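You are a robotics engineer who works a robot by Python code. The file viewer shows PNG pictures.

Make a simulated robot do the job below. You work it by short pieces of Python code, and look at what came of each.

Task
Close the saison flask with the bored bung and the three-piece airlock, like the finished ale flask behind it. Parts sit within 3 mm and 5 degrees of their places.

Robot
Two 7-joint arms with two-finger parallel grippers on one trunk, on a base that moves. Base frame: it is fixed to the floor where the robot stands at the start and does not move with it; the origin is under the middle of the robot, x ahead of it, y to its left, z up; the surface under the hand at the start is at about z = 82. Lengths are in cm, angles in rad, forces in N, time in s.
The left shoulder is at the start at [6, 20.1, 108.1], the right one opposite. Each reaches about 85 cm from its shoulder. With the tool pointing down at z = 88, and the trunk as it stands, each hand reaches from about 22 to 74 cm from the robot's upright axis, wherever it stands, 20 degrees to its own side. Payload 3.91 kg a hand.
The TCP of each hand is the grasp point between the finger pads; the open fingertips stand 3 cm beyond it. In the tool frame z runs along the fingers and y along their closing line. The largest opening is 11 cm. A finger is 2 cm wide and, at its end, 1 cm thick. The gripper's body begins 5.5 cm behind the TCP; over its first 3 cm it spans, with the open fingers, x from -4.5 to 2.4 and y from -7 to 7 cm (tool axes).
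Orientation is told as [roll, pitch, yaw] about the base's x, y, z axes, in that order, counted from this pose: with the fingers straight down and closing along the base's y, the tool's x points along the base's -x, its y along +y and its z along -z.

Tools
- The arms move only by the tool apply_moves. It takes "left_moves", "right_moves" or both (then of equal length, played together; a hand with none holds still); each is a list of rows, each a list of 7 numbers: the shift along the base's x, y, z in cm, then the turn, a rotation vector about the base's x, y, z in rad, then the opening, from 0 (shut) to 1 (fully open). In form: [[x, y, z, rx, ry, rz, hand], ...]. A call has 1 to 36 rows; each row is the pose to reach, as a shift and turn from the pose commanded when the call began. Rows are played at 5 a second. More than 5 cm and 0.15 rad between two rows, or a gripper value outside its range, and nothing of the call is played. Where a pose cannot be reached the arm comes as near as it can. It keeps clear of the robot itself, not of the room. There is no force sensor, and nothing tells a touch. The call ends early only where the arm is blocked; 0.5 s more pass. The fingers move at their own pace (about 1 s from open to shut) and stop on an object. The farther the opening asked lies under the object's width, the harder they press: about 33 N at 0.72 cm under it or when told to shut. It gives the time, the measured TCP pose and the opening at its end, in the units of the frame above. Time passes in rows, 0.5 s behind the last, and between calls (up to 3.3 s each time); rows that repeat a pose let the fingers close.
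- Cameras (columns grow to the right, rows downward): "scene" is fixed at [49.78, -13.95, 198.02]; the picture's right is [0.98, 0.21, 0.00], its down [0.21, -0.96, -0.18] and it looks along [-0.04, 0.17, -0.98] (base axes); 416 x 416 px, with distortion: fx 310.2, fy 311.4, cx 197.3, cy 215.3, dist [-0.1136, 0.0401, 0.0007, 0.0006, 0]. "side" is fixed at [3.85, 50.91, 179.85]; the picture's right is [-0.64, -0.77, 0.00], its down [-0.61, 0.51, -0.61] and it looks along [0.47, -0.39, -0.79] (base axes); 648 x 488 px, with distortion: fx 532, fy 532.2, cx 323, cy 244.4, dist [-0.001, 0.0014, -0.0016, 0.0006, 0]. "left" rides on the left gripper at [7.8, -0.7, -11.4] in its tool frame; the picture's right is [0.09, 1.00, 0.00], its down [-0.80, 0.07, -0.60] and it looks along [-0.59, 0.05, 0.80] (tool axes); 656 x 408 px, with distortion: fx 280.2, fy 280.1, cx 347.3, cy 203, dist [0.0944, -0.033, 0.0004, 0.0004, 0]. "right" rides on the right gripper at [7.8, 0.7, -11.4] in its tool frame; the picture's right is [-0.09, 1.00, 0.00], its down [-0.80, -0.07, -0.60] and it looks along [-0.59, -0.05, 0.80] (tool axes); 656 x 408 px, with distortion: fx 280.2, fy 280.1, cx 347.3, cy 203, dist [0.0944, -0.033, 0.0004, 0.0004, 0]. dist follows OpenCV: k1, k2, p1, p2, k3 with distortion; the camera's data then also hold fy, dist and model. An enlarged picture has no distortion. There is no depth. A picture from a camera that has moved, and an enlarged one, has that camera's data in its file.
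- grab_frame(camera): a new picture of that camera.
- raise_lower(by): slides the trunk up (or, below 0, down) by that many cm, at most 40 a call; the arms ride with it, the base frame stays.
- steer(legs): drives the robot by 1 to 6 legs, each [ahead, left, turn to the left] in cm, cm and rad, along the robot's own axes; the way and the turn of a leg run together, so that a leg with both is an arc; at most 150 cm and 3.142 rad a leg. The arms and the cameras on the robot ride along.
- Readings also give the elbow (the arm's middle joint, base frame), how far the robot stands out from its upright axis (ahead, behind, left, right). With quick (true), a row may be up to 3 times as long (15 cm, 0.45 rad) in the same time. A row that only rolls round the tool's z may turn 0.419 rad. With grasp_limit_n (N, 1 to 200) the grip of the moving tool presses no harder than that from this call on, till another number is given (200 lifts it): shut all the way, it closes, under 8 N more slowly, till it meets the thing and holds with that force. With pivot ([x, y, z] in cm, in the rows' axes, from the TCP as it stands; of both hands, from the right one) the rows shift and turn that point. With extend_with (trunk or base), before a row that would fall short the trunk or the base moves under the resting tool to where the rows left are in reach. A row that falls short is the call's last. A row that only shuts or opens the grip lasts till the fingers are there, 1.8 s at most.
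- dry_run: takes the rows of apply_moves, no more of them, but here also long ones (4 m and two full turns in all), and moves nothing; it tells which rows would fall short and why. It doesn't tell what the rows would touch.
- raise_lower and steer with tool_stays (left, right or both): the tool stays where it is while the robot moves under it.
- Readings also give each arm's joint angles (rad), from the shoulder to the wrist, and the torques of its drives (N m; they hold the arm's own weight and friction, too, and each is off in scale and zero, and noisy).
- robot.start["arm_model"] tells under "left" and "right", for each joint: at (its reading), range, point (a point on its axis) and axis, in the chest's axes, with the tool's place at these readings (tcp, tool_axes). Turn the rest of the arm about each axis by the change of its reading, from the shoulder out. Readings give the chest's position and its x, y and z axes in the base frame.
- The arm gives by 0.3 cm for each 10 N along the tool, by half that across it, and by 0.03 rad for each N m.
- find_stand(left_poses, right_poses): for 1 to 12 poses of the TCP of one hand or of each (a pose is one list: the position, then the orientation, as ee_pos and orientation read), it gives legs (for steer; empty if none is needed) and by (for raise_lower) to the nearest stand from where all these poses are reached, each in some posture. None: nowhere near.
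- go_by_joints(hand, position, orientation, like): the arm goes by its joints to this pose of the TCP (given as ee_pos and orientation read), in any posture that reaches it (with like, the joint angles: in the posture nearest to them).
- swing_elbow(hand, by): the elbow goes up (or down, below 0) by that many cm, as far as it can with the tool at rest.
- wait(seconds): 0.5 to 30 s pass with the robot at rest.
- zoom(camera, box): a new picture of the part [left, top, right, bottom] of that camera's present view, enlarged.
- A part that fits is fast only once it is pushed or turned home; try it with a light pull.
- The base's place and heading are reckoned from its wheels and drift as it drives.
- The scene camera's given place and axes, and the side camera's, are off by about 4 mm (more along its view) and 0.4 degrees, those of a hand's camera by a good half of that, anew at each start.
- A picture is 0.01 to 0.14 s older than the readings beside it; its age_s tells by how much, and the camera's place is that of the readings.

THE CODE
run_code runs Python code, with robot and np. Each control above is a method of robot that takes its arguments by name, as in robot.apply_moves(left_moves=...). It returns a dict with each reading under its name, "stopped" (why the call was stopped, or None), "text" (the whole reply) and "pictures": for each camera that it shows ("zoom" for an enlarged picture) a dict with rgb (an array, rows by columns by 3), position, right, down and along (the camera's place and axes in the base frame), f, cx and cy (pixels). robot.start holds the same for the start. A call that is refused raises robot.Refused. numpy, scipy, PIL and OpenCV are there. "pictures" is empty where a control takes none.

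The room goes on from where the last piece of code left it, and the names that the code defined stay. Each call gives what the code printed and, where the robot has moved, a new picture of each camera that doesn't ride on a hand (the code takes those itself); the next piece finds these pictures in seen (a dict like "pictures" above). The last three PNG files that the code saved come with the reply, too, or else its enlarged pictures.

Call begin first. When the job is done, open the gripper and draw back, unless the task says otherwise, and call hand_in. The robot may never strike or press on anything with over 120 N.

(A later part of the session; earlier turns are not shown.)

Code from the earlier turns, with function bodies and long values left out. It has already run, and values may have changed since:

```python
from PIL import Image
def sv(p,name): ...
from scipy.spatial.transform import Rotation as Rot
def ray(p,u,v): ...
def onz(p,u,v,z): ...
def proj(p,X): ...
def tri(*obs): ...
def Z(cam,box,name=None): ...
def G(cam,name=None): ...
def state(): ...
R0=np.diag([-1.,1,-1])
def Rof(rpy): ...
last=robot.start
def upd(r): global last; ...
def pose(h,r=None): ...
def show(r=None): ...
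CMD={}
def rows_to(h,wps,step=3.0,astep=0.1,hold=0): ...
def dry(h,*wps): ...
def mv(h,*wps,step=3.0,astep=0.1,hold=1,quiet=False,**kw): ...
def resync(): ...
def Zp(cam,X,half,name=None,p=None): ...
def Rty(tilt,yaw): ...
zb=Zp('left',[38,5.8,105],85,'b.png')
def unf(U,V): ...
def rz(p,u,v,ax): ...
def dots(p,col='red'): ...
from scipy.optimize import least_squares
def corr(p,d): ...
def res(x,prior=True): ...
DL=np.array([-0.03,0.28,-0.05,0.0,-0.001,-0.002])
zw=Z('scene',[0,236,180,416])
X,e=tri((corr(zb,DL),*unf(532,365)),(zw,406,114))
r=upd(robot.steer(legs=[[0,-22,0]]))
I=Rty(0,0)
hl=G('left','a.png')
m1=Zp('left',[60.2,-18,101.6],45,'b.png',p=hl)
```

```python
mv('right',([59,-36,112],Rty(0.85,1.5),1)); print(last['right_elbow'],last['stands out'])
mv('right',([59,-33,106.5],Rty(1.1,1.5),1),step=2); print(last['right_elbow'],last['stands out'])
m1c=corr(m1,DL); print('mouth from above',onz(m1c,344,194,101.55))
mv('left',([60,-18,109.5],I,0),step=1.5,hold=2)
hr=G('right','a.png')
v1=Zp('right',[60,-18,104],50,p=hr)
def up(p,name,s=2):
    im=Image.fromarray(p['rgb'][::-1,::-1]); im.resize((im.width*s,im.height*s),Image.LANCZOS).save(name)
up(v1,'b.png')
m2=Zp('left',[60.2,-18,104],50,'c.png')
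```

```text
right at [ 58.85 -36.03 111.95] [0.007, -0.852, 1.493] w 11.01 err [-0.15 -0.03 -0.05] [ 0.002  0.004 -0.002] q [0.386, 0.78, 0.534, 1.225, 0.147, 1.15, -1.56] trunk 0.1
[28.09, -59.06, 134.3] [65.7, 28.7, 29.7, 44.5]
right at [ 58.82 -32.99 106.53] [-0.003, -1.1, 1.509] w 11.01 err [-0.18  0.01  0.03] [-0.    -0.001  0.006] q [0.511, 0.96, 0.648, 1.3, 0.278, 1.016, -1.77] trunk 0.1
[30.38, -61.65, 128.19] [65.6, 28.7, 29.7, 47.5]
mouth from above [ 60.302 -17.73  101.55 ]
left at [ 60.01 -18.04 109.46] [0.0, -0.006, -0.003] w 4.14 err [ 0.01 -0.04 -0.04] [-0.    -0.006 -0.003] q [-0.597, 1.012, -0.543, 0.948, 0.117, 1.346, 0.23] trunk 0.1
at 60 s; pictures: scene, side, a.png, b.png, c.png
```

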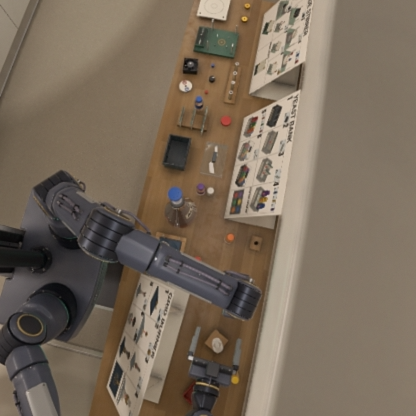

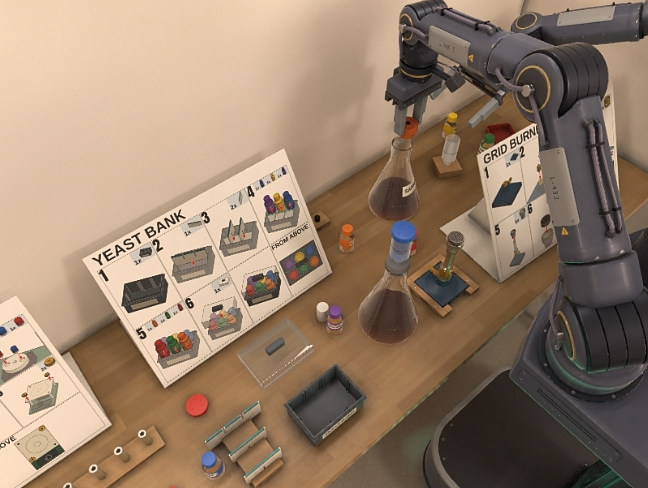

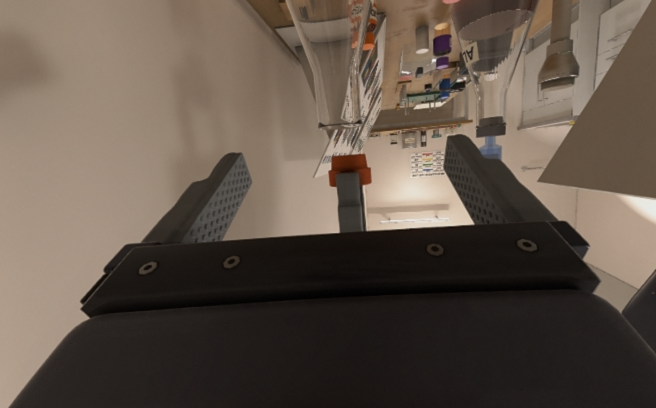

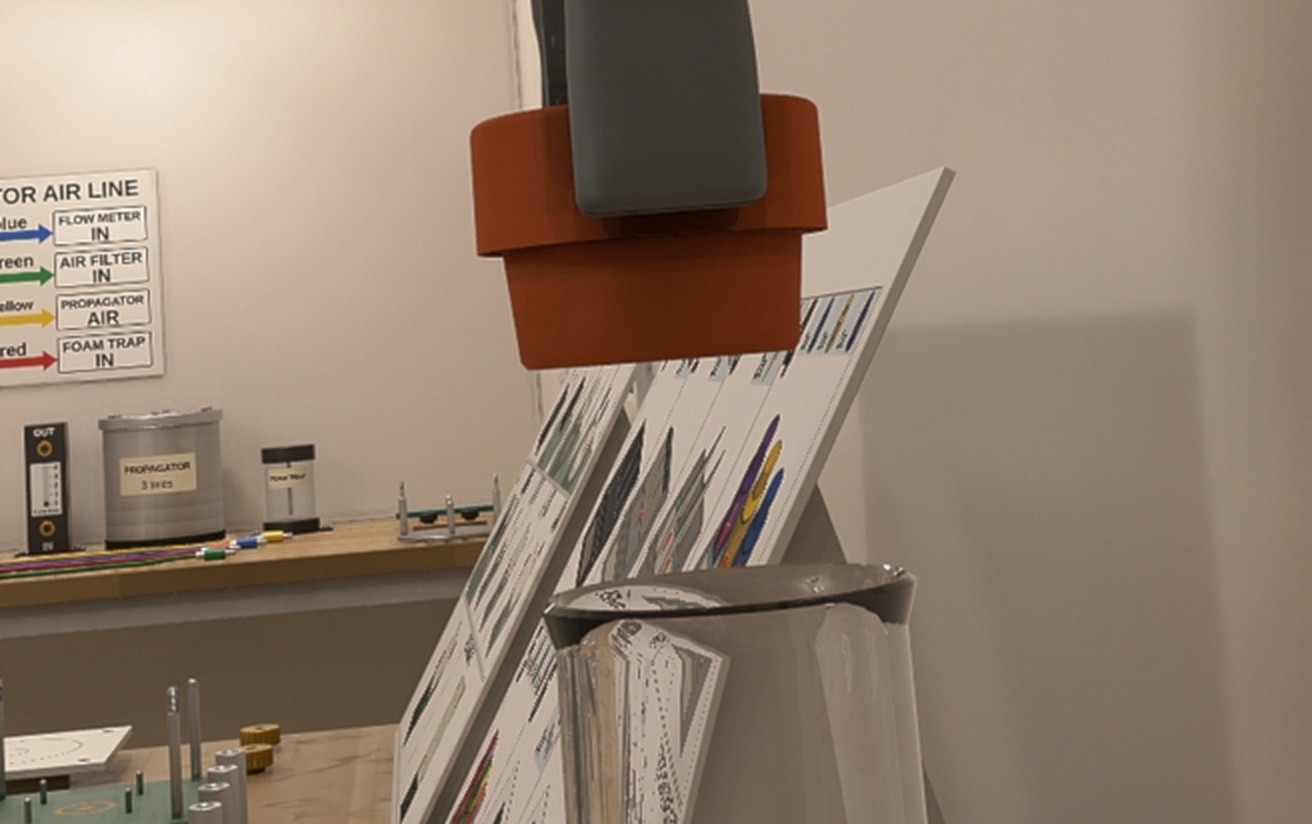

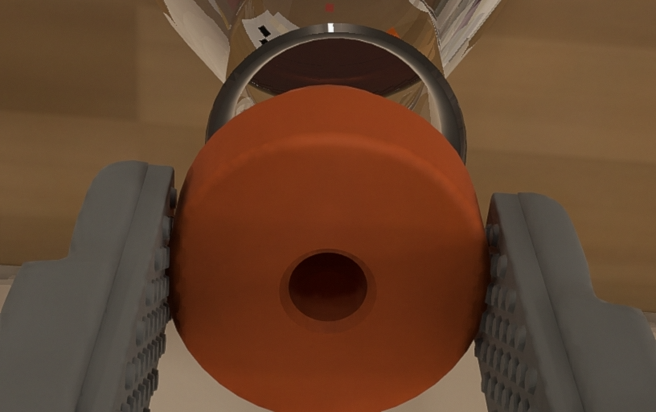

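```python
def ony(p,u,v,y):
    o,d=ray(p,u,v); return o+d*(y-o[1])/d[1]
def pair(p,A,B,y,flip=True):
    a_=ony(p,*(unf(*A) if flip else A),y); b_=ony(p,*(unf(*B) if flip else B),y)
    return 'x %.2f z %.2f r %.2f tilt %.3f'%((a_[0]+b_[0])/2,(a_[2]+b_[2])/2,np.linalg.norm(a_-b_)/2,(b_[2]-a_[2])/(b_[0]-a_[0]))
for n,(A,B) in dict(ftop=((471,128),(817,102)),fbot=((477,254),(828,229)),plugtop=((504,256),(802,234)),plug=((523,370),(796,349)),rim=((544,607),(917,576))).items(): print(n,pair(v1,A,B,-17.8))
def fitcirc(p,pts,z):
    P=np.array([onz(p,u,v,z)[:2] for u,v in pts])
    s=least_squares(lambda x:np.linalg.norm(P-x[:2],axis=1)-x[2],[*P.mean(0),2])
    return s.x,np.abs(s.fun).max()
m2c=corr(m2,DL)
print('rim1',fitcirc(m1c,[(228,197),(459,198),(345,82),(262,114),(425,115),(262,274),(428,277)],101.55))
print('rim2',fitcirc(m2c,[(206,140),(467,160),(335,23),(240,65),(430,62)],101.55))
zt=last['left_ee_pos'][2]-1.6
print('hole',fitcirc(m2c,[(279,290),(377,292),(328,249),(328,333)],zt), last['left_ee_pos'])
```

```text
ftop x 60.19 z 107.71 r 2.19 tilt 0.009
fbot x 60.17 z 106.13 r 2.20 tilt -0.001
plugtop x 60.17 z 106.08 r 1.87 tilt 0.001
plug x 60.14 z 104.68 r 1.70 tilt -0.002
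rim x 60.80 z 101.84 r 2.30 tilt -0.008
rim1 (array([ 60.471, -17.71 ,   2.308]), np.float64(0.046629500315731764))
rim2 (array([ 60.72 , -17.855,   2.342]), np.float64(0.018228736620051755))
hole (array([ 59.881, -18.097,   0.638]), np.float64(0.0052360598913276934)) [60.01, -18.04, 109.46]
at 60 s; pictures: none, as the robot has not moved
```

```python
def rel(h,d,g=None,**kw):
    kw.setdefault('step',1.0); kw.setdefault('hold',2)
    return mv(h,(CMD[h][0]+np.array(d,float),None,g),**kw)
rel('left',[0.65,0.24,-2.3])
v1=Zp('right',[60.7,-18,103],40); up(v1,'b.png')
m2=Z('left',[270,105,430,205],'c.png')
tq0=np.array(last['left_joint torques']); print(tq0)
```

```text
left at [ 60.45 -17.96 107.15] [0.0, -0.006, -0.003] w 4.14 err [-0.2  -0.2  -0.05] [-0.    -0.006 -0.003] q [-0.572, 1.047, -0.534, 0.949, 0.122, 1.304, 0.222] trunk 0.1
[ -6.43 -12.44  -0.91  -6.01   0.06  -0.14  -0.03]
at 61 s; pictures: scene, side, b.png, c.png
```

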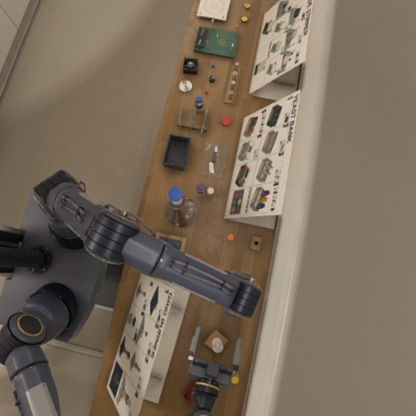

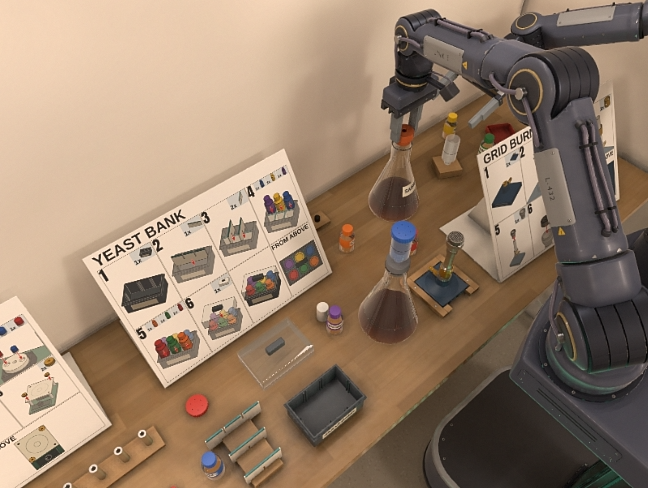

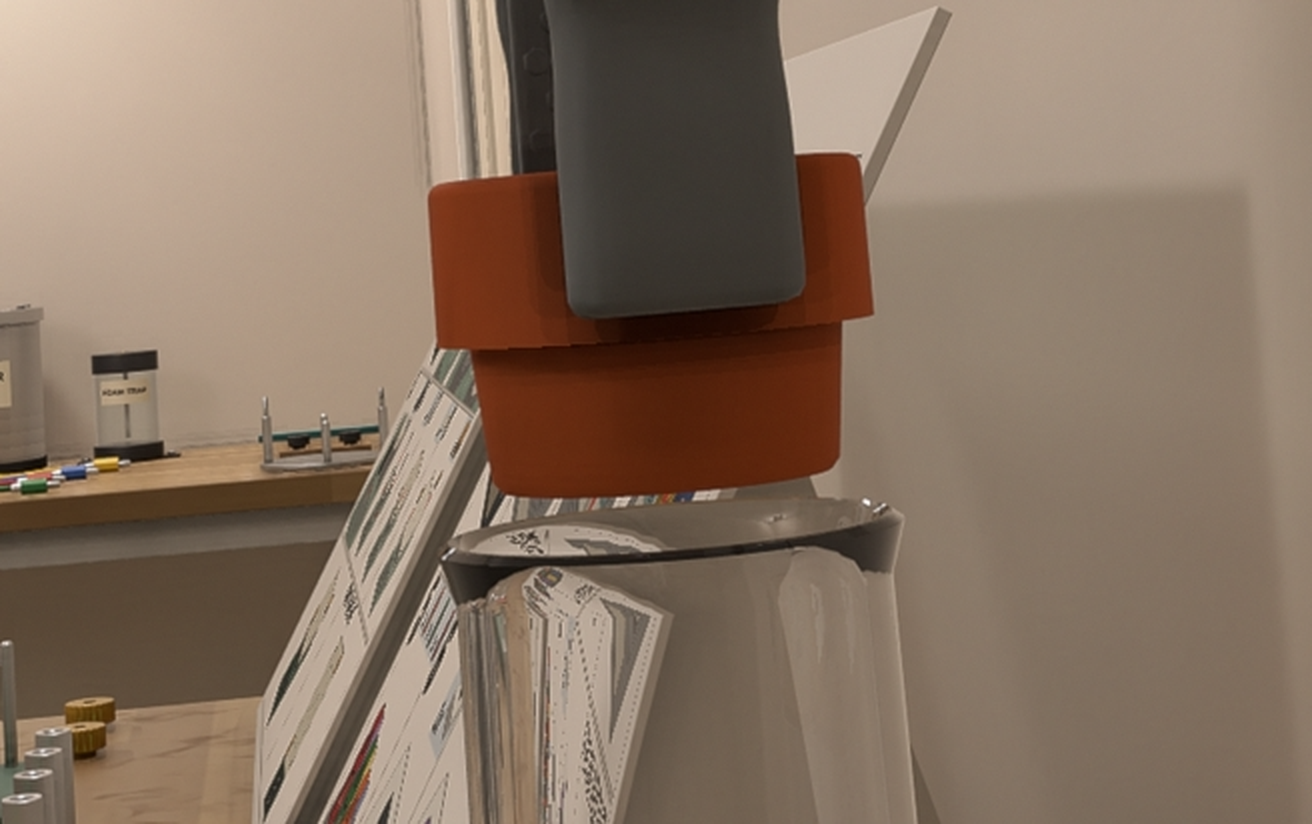

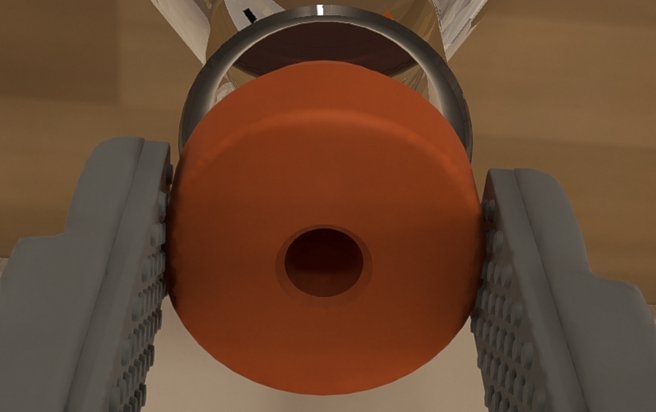

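```python
for n,(A,B) in dict(fbot=((439,346),(874,314)),plug=((494,484),(839,459)),rim=((441,555),(904,517))).items(): print(n,pair(v1,A,B,-17.8))
m2c=corr(m2,DL)
print('rim2',fitcirc(m2c,[(179,135),(473,150),(322,4),(220,48),(430,48)],101.8))
zt=last['left_ee_pos'][2]-1.6
print('hole',fitcirc(m2c,[(276,263),(372,266),(324,224),(324,306)],zt), last['left_ee_pos'])
```

```text
fbot x 60.80 z 103.80 r 2.18 tilt -0.009
plug x 60.78 z 102.43 r 1.72 tilt -0.016
rim x 60.80 z 101.81 r 2.30 tilt -0.009
rim2 (array([ 60.66 , -17.932,   2.317]), np.float64(0.023619839527199815))
hole (array([ 60.543, -17.97 ,   0.625]), np.float64(0.006831294022945578)) [60.45, -17.96, 107.15]
at 61 s; pictures: none, as the robot has not moved
```

```python
def fk(h,q):
    m=robot.start['arm_model'][h]
    T=np.eye(4); pts=[];axs=[]
    for i in range(7):
        a=np.array(m['axis'][i]); a/=np.linalg.norm(a); p=np.array(m['point'][i])
        pts.append(T[:3,:3]@p+T[:3,3]); axs.append(T[:3,:3]@a)
        Ri=Rot.from_rotvec(a*(q[i]-m['at'][i])).as_matrix(); Ti=np.eye(4); Ti[:3,:3]=Ri; Ti[:3,3]=p-Ri@p; T=T@Ti
    tcp=T[:3,:3]@np.array(m['tcp'])+T[:3,3]
    J=np.array([np.cross(axs[i],tcp-pts[i])/100 for i in range(7)])
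    return tcp,np.array(pts),J
def force(h,t0):
    J=fk(h,last[h+'_joint angles'])[2]
    return np.linalg.lstsq(J,-(np.array(last[h+'_joint torques'])-t0),rcond=None)[0]
rel('left',[0.04,0.03,-0.8],step=0.4); print(force('left',tq0))
rel('left',[0,0,-0.8],step=0.4); print(force('left',tq0))
v1=Zp('right',[60.7,-18,103],40); up(v1,'b.png')
m2=Z('left',[270,105,430,205],'c.png')
```

```text
left at [ 60.66 -17.93 106.58] [0.0, -0.006, -0.003] w 4.14 err [-0.03 -0.2   0.18] [-0.    -0.006 -0.003] q [-0.567, 1.056, -0.531, 0.955, 0.122, 1.29, 0.22] trunk 0.1
[-0.772  0.233  0.512]
left at [ 60.56 -17.78 105.6 ] [0.0, -0.004, -0.003] w 4.14 err [-0.13 -0.05 -0.  ] [-0.    -0.004 -0.003] q [-0.564, 1.063, -0.529, 0.967, 0.124, 1.271, 0.218] trunk 0.1
[-2.01  -0.5    0.064]
at 63 s; pictures: scene, side, b.png, c.png
```

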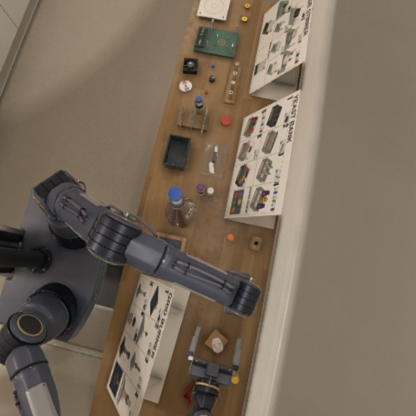

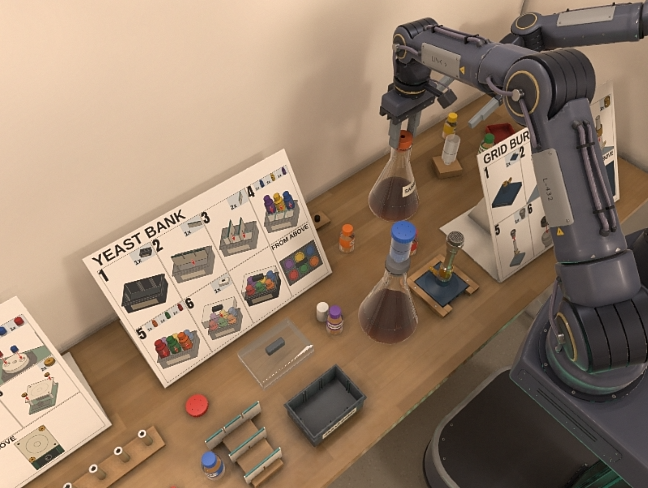

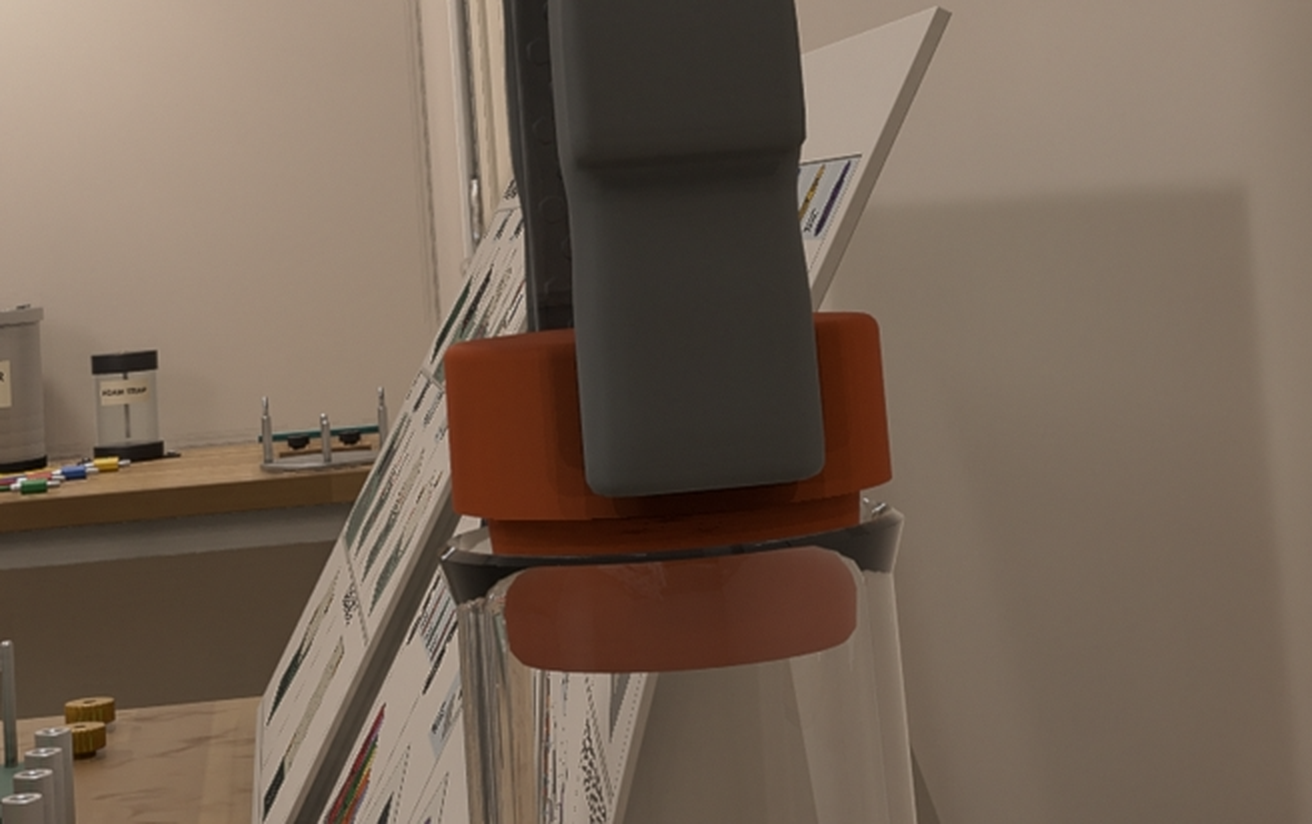

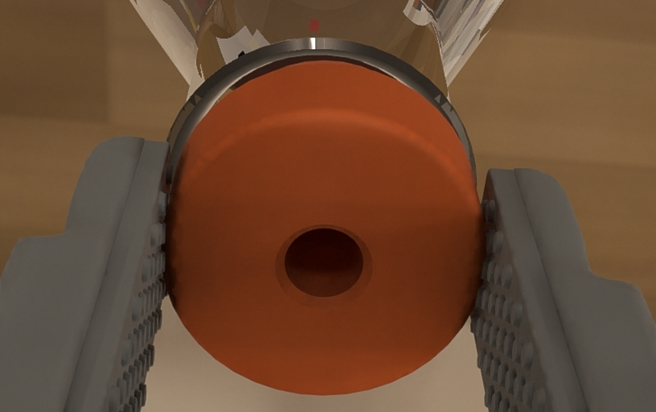

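```python
for i in range(4):
    rel('left',[0,0,-0.25]); F=force('left',tq0); print('F',F)
    if abs(F[2])>25: break
v1=Zp('right',[60.7,-18,103],40); up(v1,'b.png')
m2=Z('left',[270,105,430,205],'c.png')
```

```text
left at [ 60.58 -17.78 105.53] [0.0, -0.006, -0.003] w 4.14 err [-0.11 -0.05  0.18] [-0.    -0.006 -0.003] q [-0.564, 1.063, -0.527, 0.972, 0.124, 1.264, 0.218] trunk 0.1
F [-0.949 -0.231  0.946]
left at [ 60.62 -17.93 105.13] [0.001, -0.006, -0.003] w 4.14 err [-0.07 -0.2   0.03] [ 0.001 -0.006 -0.003] q [-0.564, 1.066, -0.527, 0.974, 0.122, 1.258, 0.22] trunk 0.1
F [-0.895 -0.521  1.694]
left at [ 60.62 -17.93 105.13] [0.001, -0.006, -0.003] w 4.14 err [-0.07 -0.2   0.28] [ 0.001 -0.006 -0.003] q [-0.562, 1.068, -0.527, 0.972, 0.122, 1.258, 0.22] trunk 0.1
F [-0.833 -0.195  6.324]
left at [ 60.58 -17.96 105.15] [0.001, -0.006, -0.003] w 4.14 err [-0.11 -0.23  0.55] [ 0.001 -0.006 -0.003] q [-0.562, 1.068, -0.527, 0.97, 0.122, 1.26, 0.22] trunk 0.1
F [-1.856 -0.749  9.858]
at 66 s; pictures: scene, side, b.png, c.png
```

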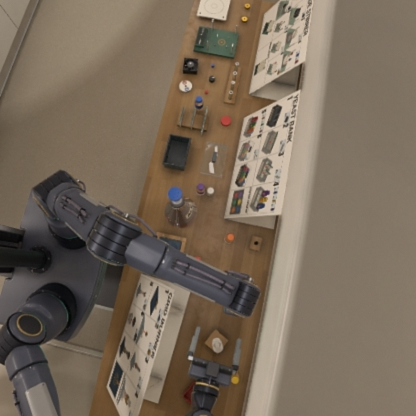

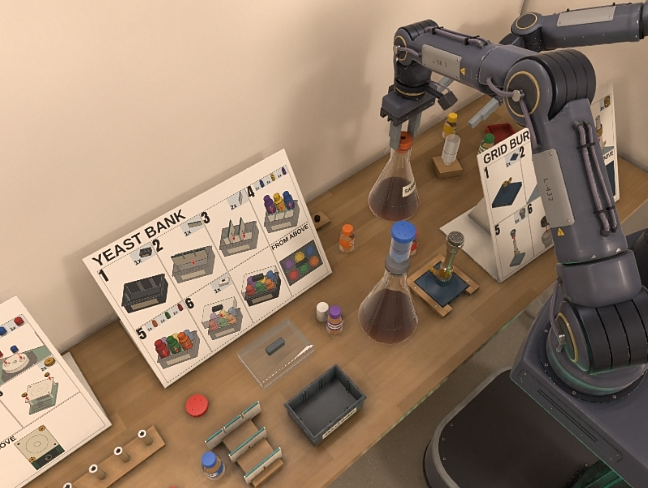

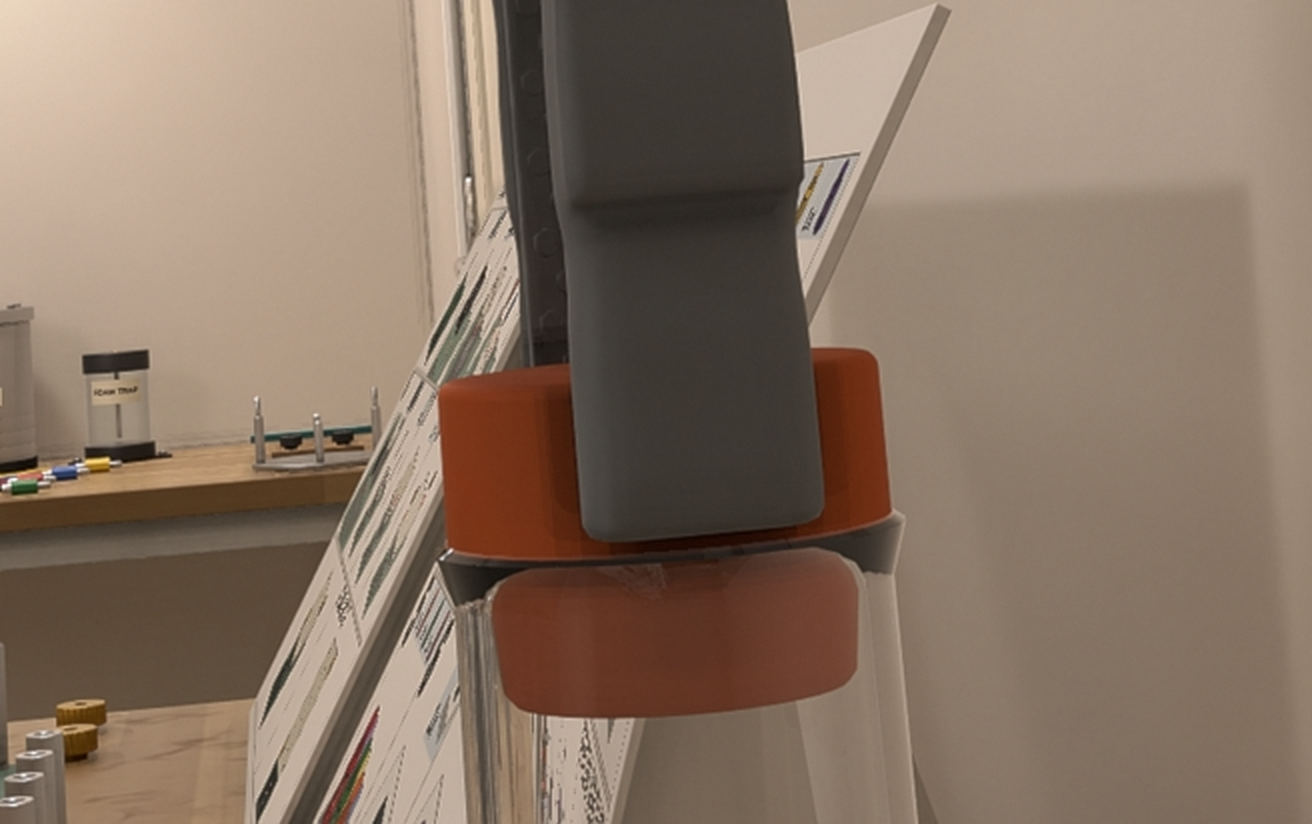

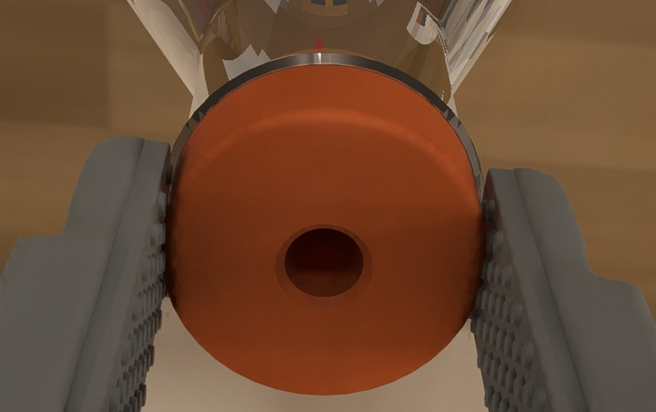

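```python
for i in range(2):
    rel('left',[0,0,-0.25]); F=force('left',tq0); print('F',F)
rel('left',[0,0,1.0],step=0.35); print('F',force('left',tq0))
va=Zp('right',[60.7,-18,103],40); up(va,'a.png',1)
rel('left',[0,0,0.25]); print('F',force('left',tq0))
vb=Zp('right',[60.7,-18,103],40); up(vb,'b.png',1)
```

```text
left at [ 60.59 -17.96 105.15] [0.001, -0.006, -0.003] w 4.14 err [-0.1  -0.23  0.8 ] [ 0.001 -0.006 -0.003] q [-0.56, 1.072, -0.525, 0.965, 0.124, 1.262, 0.22] trunk 0.1
F [-4.244 -0.37  14.326]
left at [ 60.59 -17.96 105.15] [0.001, -0.006, -0.003] w 4.14 err [-0.1  -0.23  1.05] [ 0.001 -0.006 -0.003] q [-0.559, 1.073, -0.525, 0.963, 0.124, 1.262, 0.22] trunk 0.1
F [-5.079  0.006 17.498]
left at [ 60.63 -17.96 105.16] [0.0, -0.004, -0.003] w 4.14 err [-0.06 -0.23  0.06] [-0.    -0.004 -0.003] q [-0.562, 1.068, -0.525, 0.969, 0.122, 1.262, 0.22] trunk 0.1
F [-2.507 -0.684  3.264]
left at [ 60.6  -17.85 105.24] [-0.001, -0.001, -0.002] w 4.14 err [-0.09 -0.12 -0.11] [-0.001 -0.001 -0.002] q [-0.56, 1.068, -0.524, 0.967, 0.122, 1.265, 0.22] trunk 0.1
F [-1.771 -0.025 -2.091]
at 69 s; pictures: scene, side, a.png, b.png
```

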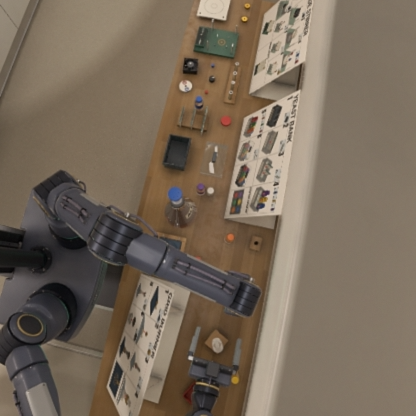

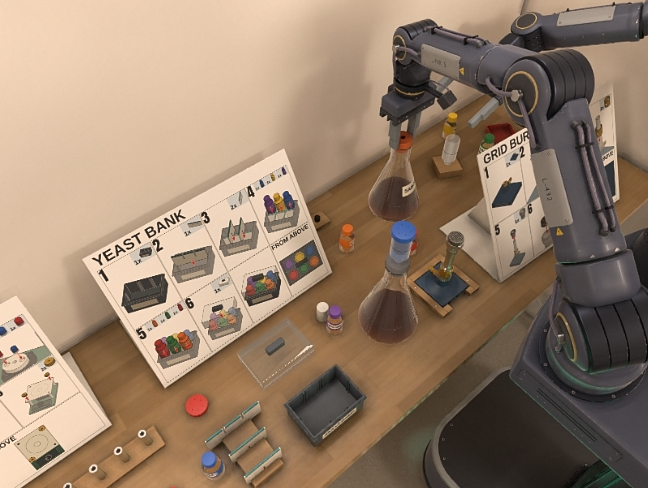

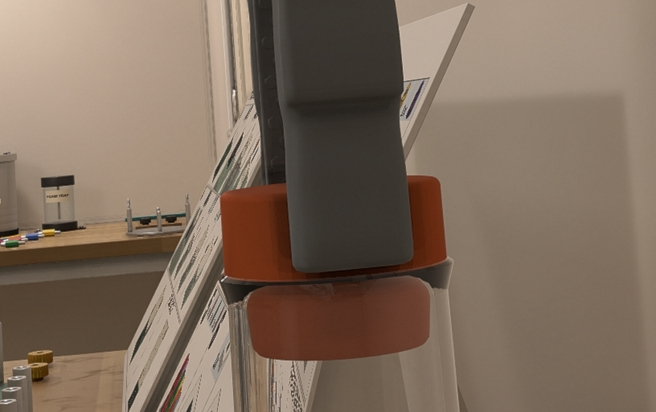

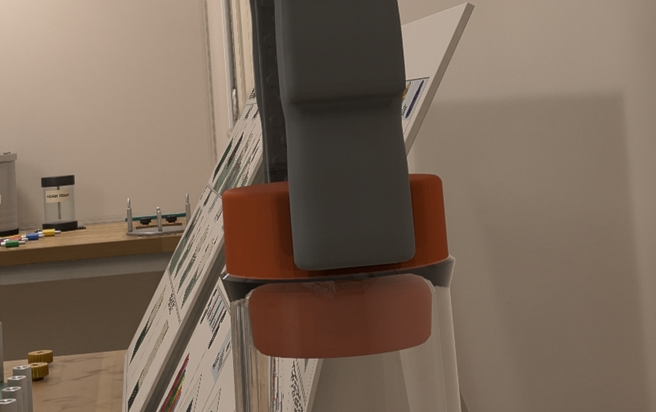

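```python
rel('left',[0,0,0.22]); print('F',force('left',tq0))
vc=Zp('right',[60.7,-18,103],40); up(vc,'b.png',1)
```

```text
left at [ 60.75 -17.91 105.37] [0.001, -0.005, -0.001] w 4.14 err [ 0.06 -0.18 -0.2 ] [ 0.001 -0.005 -0.001] q [-0.564, 1.065, -0.525, 0.972, 0.12, 1.262, 0.222] trunk 0.1
F [-0.249  0.663 -6.525]
at 69 s; pictures: scene, side, b.png
```

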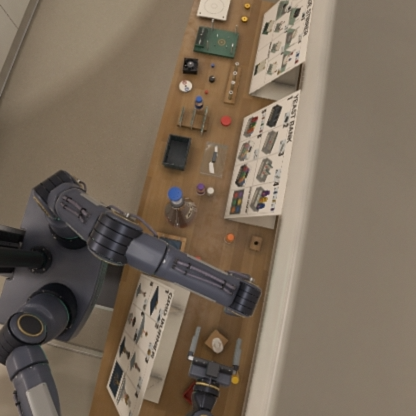

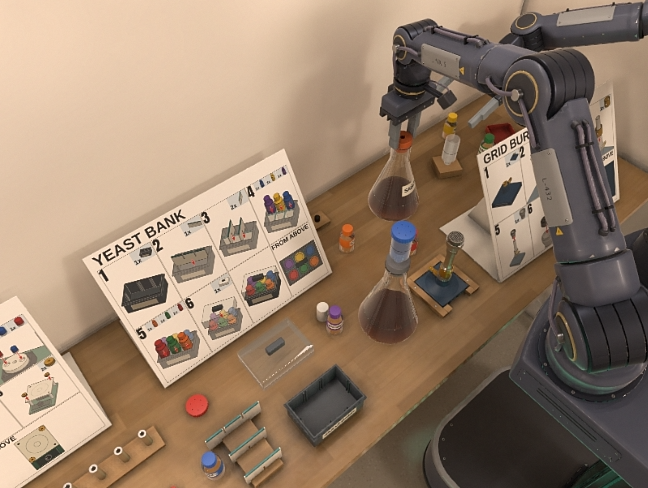

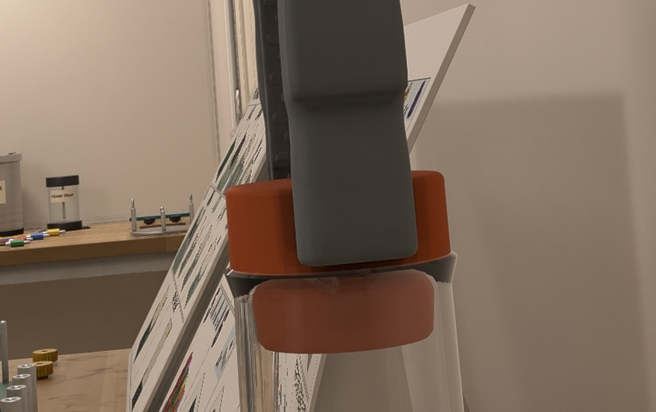

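```python
rel('left',[-0.03,0,-0.55],step=0.2); print('F',force('left',tq0))
mv('left',(None,None,0.62),hold=3)
rel('left',[0,0,4],step=1.0)
vs=Zp('right',[60.7,-18,103],40); up(vs,'b.png',2)
m3=Zp('left',[60.6,-17.9,103.3],45,'c.png')
```

```text
left at [ 60.66 -17.83 105.25] [0.0, -0.007, -0.002] w 4.14 err [ 0.   -0.1   0.23] [-0.    -0.007 -0.002] q [-0.562, 1.065, -0.524, 0.976, 0.12, 1.257, 0.22] trunk 0.1
F [-0.136 -1.317  2.282]
left at [ 60.57 -17.85 105.16] [0.002, -0.006, -0.001] w 6.83 err [-0.09 -0.12  0.14] [ 0.002 -0.006 -0.001] q [-0.564, 1.065, -0.524, 0.981, 0.12, 1.251, 0.222] trunk 0.1
left at [ 60.6  -17.78 109.08] [0.003, -0.007, -0.002] w 6.83 err [-0.06 -0.05  0.06] [ 0.003 -0.007 -0.002] q [-0.574, 1.026, -0.527, 0.92, 0.106, 1.351, 0.229] trunk 0.1
at 73 s; pictures: scene, side, b.png, c.png
```

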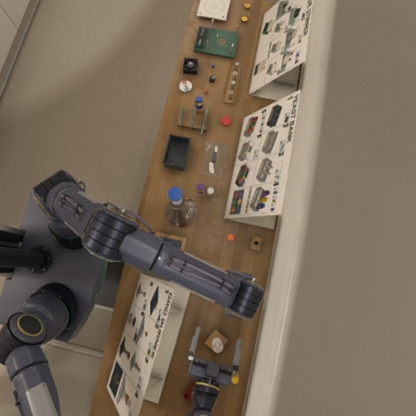

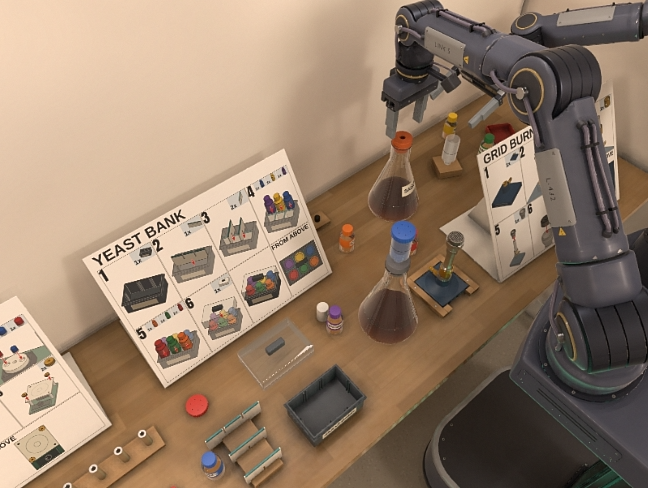

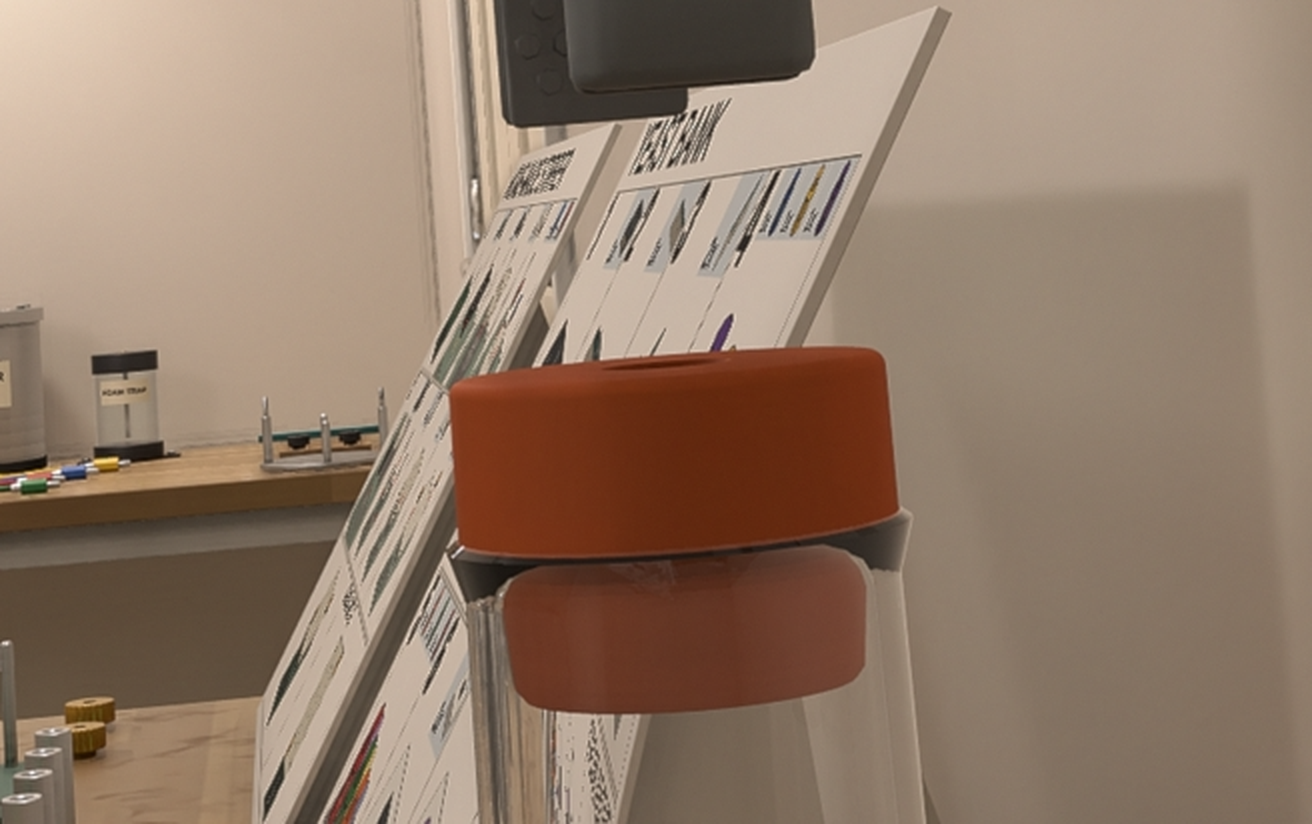

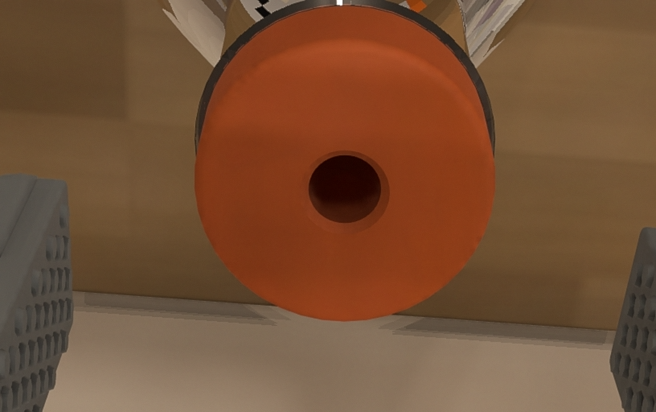

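```python
m3c=corr(m3,DL); print('bore',fitcirc(m3c,[(299,192),(390,192),(344,151),(344,234)],103.4))
print(dry('left',([60,-17,117],I,1),([56,0,118],Rty(0.4,-1.0),1),([56,-2,110],Rty(1.05,-1.35),1)))
mv('left',([60,-17,117],I,1),([55,0,118],Rty(0.4,-1.0),1)); print(last['left_elbow'])
mv('right',([59,-37,113],Rty(0.8,1.45),1),([58,-38,114],Rty(0.2,0.8),1)); print(last['right_elbow'],last['stands out'])
mv('right',([60.5,-37.3,106],I,1),hold=2); print(last['right_elbow'],last['stands out'])
hr=G('right','a.png')
b1=Zp('right',[60.7,-37.3,89],45,'b.png',p=hr)
```

```text
bore (array([ 60.689, -17.715,   0.649]), np.float64(0.007648317447817021))
every row is in reach
left at [ 55.04   0.01 118.05] [-0.004, -0.405, -0.996] w 11.0 err [0.04 0.01 0.05] [-0.006  0.     0.002] q [-0.192, 0.433, -0.298, 1.367, 0.15, 1.148, -1.152] trunk 0.1
[20.05, 6.01, 144.27]
right at [ 57.96 -38.01 114.08] [0.0, -0.199, 0.798] w 11.01 err [-0.04 -0.01  0.08] [-0.001  0.001 -0.002] q [-0.117, 0.618, 0.077, 1.257, -0.293, 1.18, -0.541] trunk 0.1
[25.51, -49.74, 141.16] [63.5, 28.7, 34.5, 34.4]
right at [ 60.49 -37.28 106.17] [0.003, -0.004, 0.002] w 11.01 err [-0.01  0.02  0.17] [ 0.003 -0.004  0.002] q [-0.234, 0.873, -0.145, 1.093, -0.248, 1.234, 0.229] trunk 0.1
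[31.6, -44.44, 136.81] [64.8, 28.7, 34.5, 28.7]
at 83 s; pictures: scene, side, a.png, b.png
```

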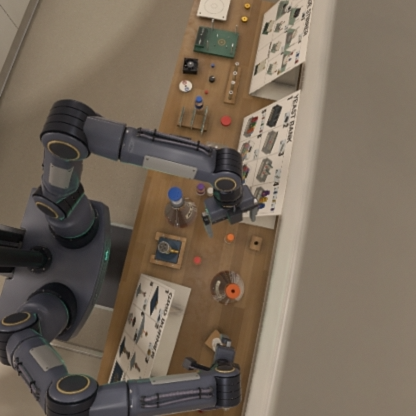

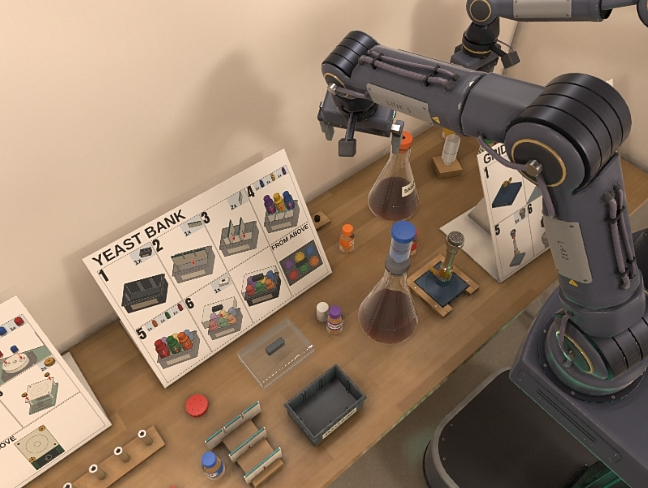

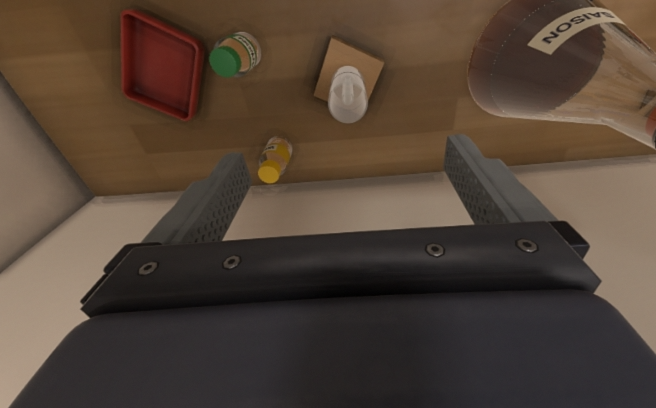

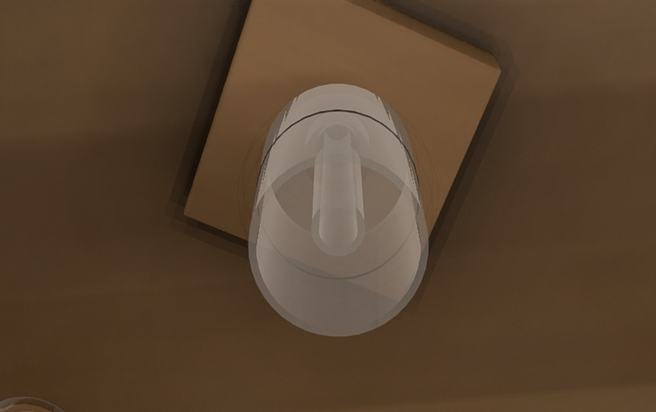

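```python
mv('right',([60.5,-37.3,100],Rty(0,1.5),0.7),hold=2,astep=0.13)
b2=Zp('right',[60.7,-37.3,91],45,'a.png')
mv('right',([60.5,-37.3,99],I,0.7),hold=2,astep=0.13)
b3=Zp('right',[60.7,-37.3,91],45,'b.png')
zf=Z('right',[250,110,450,234],'c.png')
P,R=pose('right'); M=R.as_matrix()@R0; w=last['right_gripper_width']/2
print(proj(zf,[P+M@np.array([sx,sy*w,3]) for sy in(-1,1) for sx in (-1,0,1)]))
print(M.T@(zf['position']-P))
print(rz(corr(zb,DL),*unf(154,712),[60.7,-37.4]),rz(corr(zb,DL),*unf(229,715),[60.7,-37.4]))
```

```text
right at [ 60.59 -37.42 100.14] [0.003, 0.001, 1.498] w 7.7 err [ 0.09 -0.12  0.14] [-0.001  0.003 -0.002] q [-0.047, 0.948, 0.141, 1.145, -0.508, 1.155, -1.129] trunk 0.1
right at [ 60.55 -37.44  99.14] [0.001, -0.002, -0.001] w 7.7 err [ 0.05 -0.14  0.14] [ 0.001 -0.002 -0.001] q [-0.206, 0.963, -0.171, 1.155, -0.234, 1.073, 0.223] trunk 0.1
[[106.219 243.989]
 [ 93.61  196.211]
 [ 80.058 144.858]
 [531.115 211.886]
 [533.895 161.775]
 [536.889 107.822]]
[  7.778   0.794 -11.365]
(1.84, 91.97) (1.65, 92.02)
at 89 s; pictures: scene, side, a.png, b.png, c.png
```

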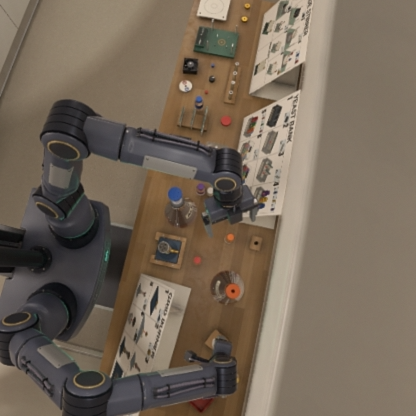

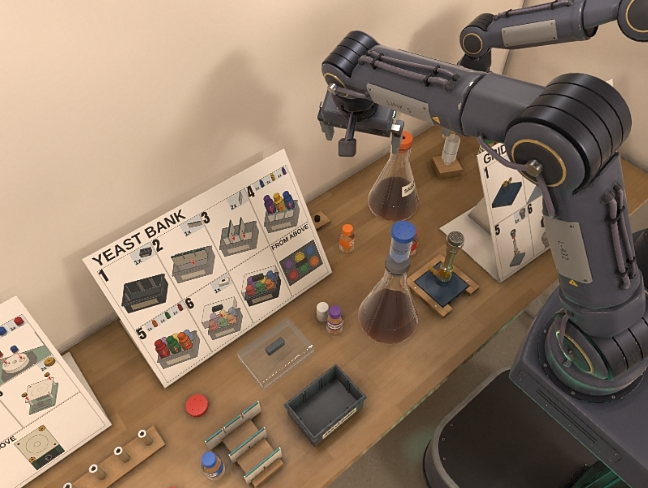

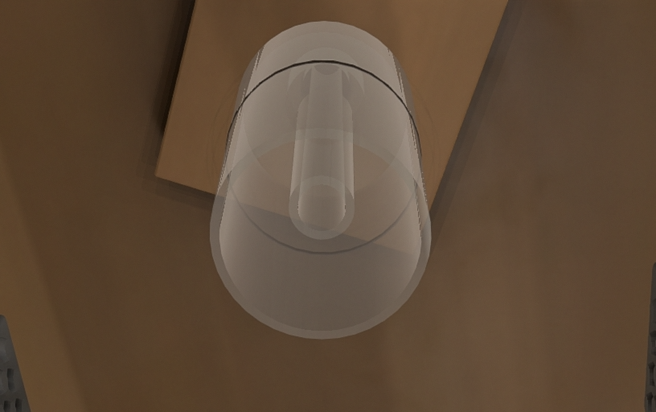

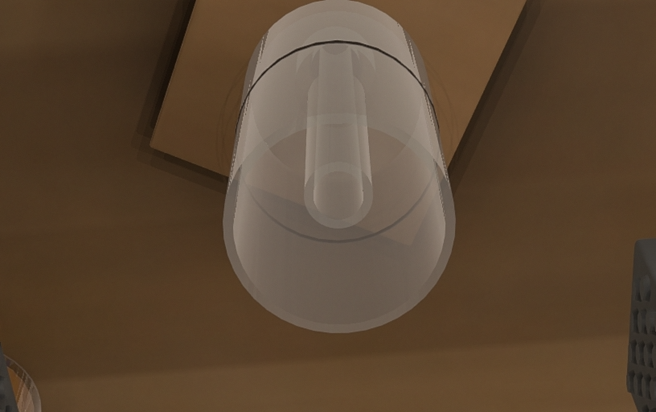

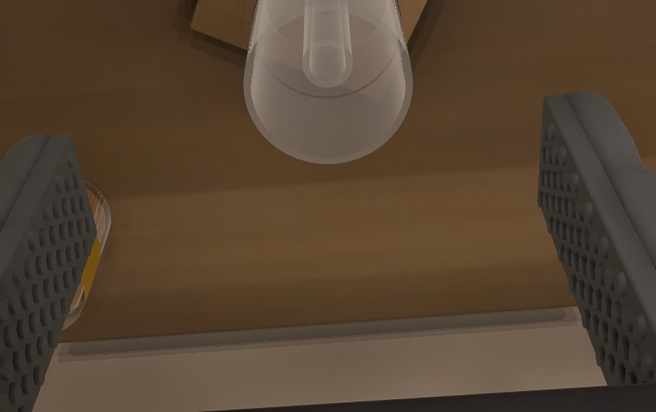

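```python
DR=np.array([0.0,0.1,0,0,0,0])
for zt in (91.8,92.0,92.3):
  print(zt)
  for p,pts in ((b1,[(248,247),(429,247),(338,336),(274,311),(403,311)]),(b2,[(210,233),(432,233),(321,339),(243,309),(400,308)]),(b3,[(223,226),(455,226),(339,333),(257,302),(421,302)])):
    print(fitcirc(corr(p,DR),pts,zt))
```

```text
91.8
(array([ 60.954, -37.072,   1.81 ]), np.float64(0.023375359525477313))
(array([ 60.865, -36.924,   1.812]), np.float64(0.008826714738927377))
(array([ 60.888, -37.121,   1.805]), np.float64(0.010834181576446777))
92.0
(array([ 60.892, -37.068,   1.796]), np.float64(0.023194504610532407))
(array([ 60.849, -37.006,   1.793]), np.float64(0.008737598538262281))
(array([ 60.802, -37.116,   1.786]), np.float64(0.010718613830252188))
92.3
(array([ 60.798, -37.061,   1.775]), np.float64(0.022923222243781183))
(array([ 60.825, -37.129,   1.766]), np.float64(0.008603924237704064))
(array([ 60.673, -37.108,   1.757]), np.float64(0.010545262212039885))
at 89 s; pictures: none, as the robot has not moved
```

```python
mv('right',([60.75,-37.05,95.5],I,0.6),([60.75,-37.05,91.2],I,0.6),step=1.2,hold=2)
print(last['right_elbow'])
b4=Z('right',[250,90,450,214],'a.png')
Z('side',[400,90,520,180],'b.png')
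```

```text
right at [ 60.85 -37.3   91.18] [0.002, 0.001, -0.001] w 6.58 err [ 0.1  -0.25 -0.02] [ 0.002  0.001 -0.001] q [-0.161, 1.105, -0.176, 1.148, -0.237, 0.935, 0.227] trunk 0.1
[35.85, -43.09, 130.24]
at 91 s; pictures: scene, side, a.png, b.png
```

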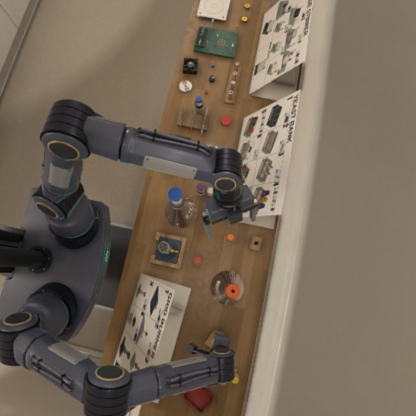

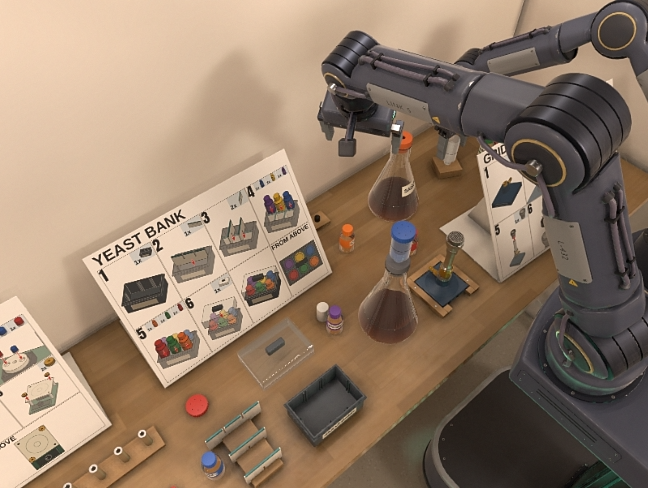

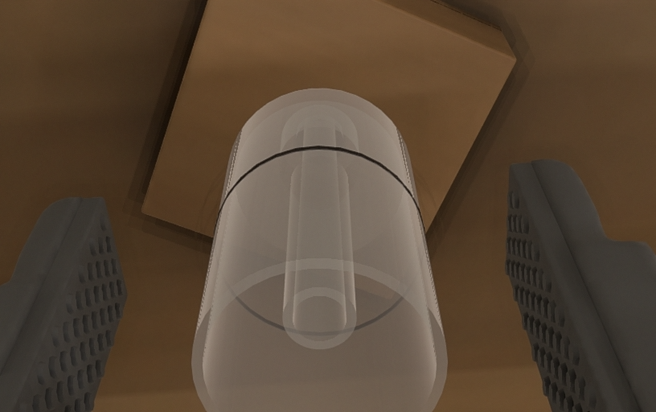

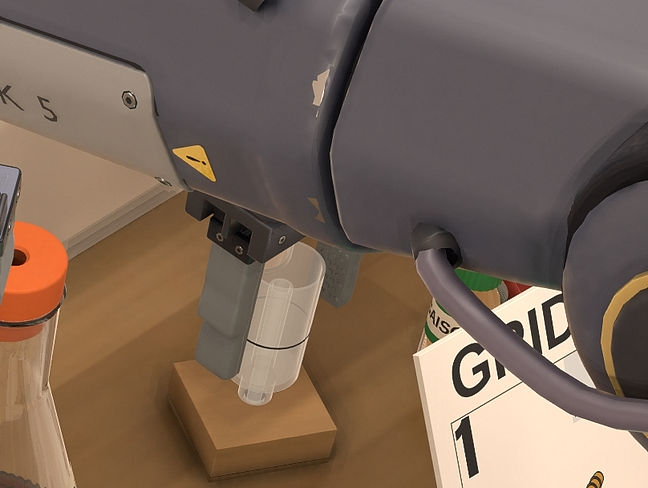

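```python
rel('right',[0,0.13,0],g=0.42)
mv('right',(None,None,0.0),hold=4,grasp_limit_n=25)
tr0=np.array(last['right_joint torques'])
rel('right',[0,0,1.0],step=0.4); print(force('right',tr0))
Z('side',[400,90,520,180],'a.png')
rel('right',[0,0,4.0],step=0.8); print(force('right',tr0))
Z('side',[400,90,520,180],'b.png')
b5=Z('right',[250,100,450,224],'c.png')
```

```text
right at [ 60.68 -37.09  91.3 ] [0.002, 0.003, -0.001] w 4.61 err [-0.07 -0.17  0.1 ] [ 0.002  0.003 -0.001] q [-0.164, 1.105, -0.176, 1.148, -0.237, 0.937, 0.229] trunk 0.1
right at [ 60.67 -37.06  91.32] [0.001, -0.002, 0.0] w 3.48 err [-0.08 -0.14  0.12] [ 0.001 -0.002  0.   ] q [-0.164, 1.103, -0.176, 1.152, -0.237, 0.932, 0.23] trunk 0.1
right at [ 60.73 -37.04  92.29] [0.001, 0.0, 0.0] w 3.48 err [-0.02 -0.12  0.09] [0.001 0.    0.   ] q [-0.171, 1.084, -0.176, 1.155, -0.236, 0.949, 0.23] trunk 0.1
[-1.789 -0.941 -0.846]
right at [ 60.76 -36.92  96.44] [0.001, 0.0, 0.0] w 3.48 err [ 0.01 -0.    0.24] [0.001 0.    0.   ] q [-0.197, 1.016, -0.175, 1.154, -0.232, 1.025, 0.23] trunk 0.1
[-2.828 -0.935  0.09 ]
at 96 s; pictures: scene, side, a.png, b.png, c.png
```

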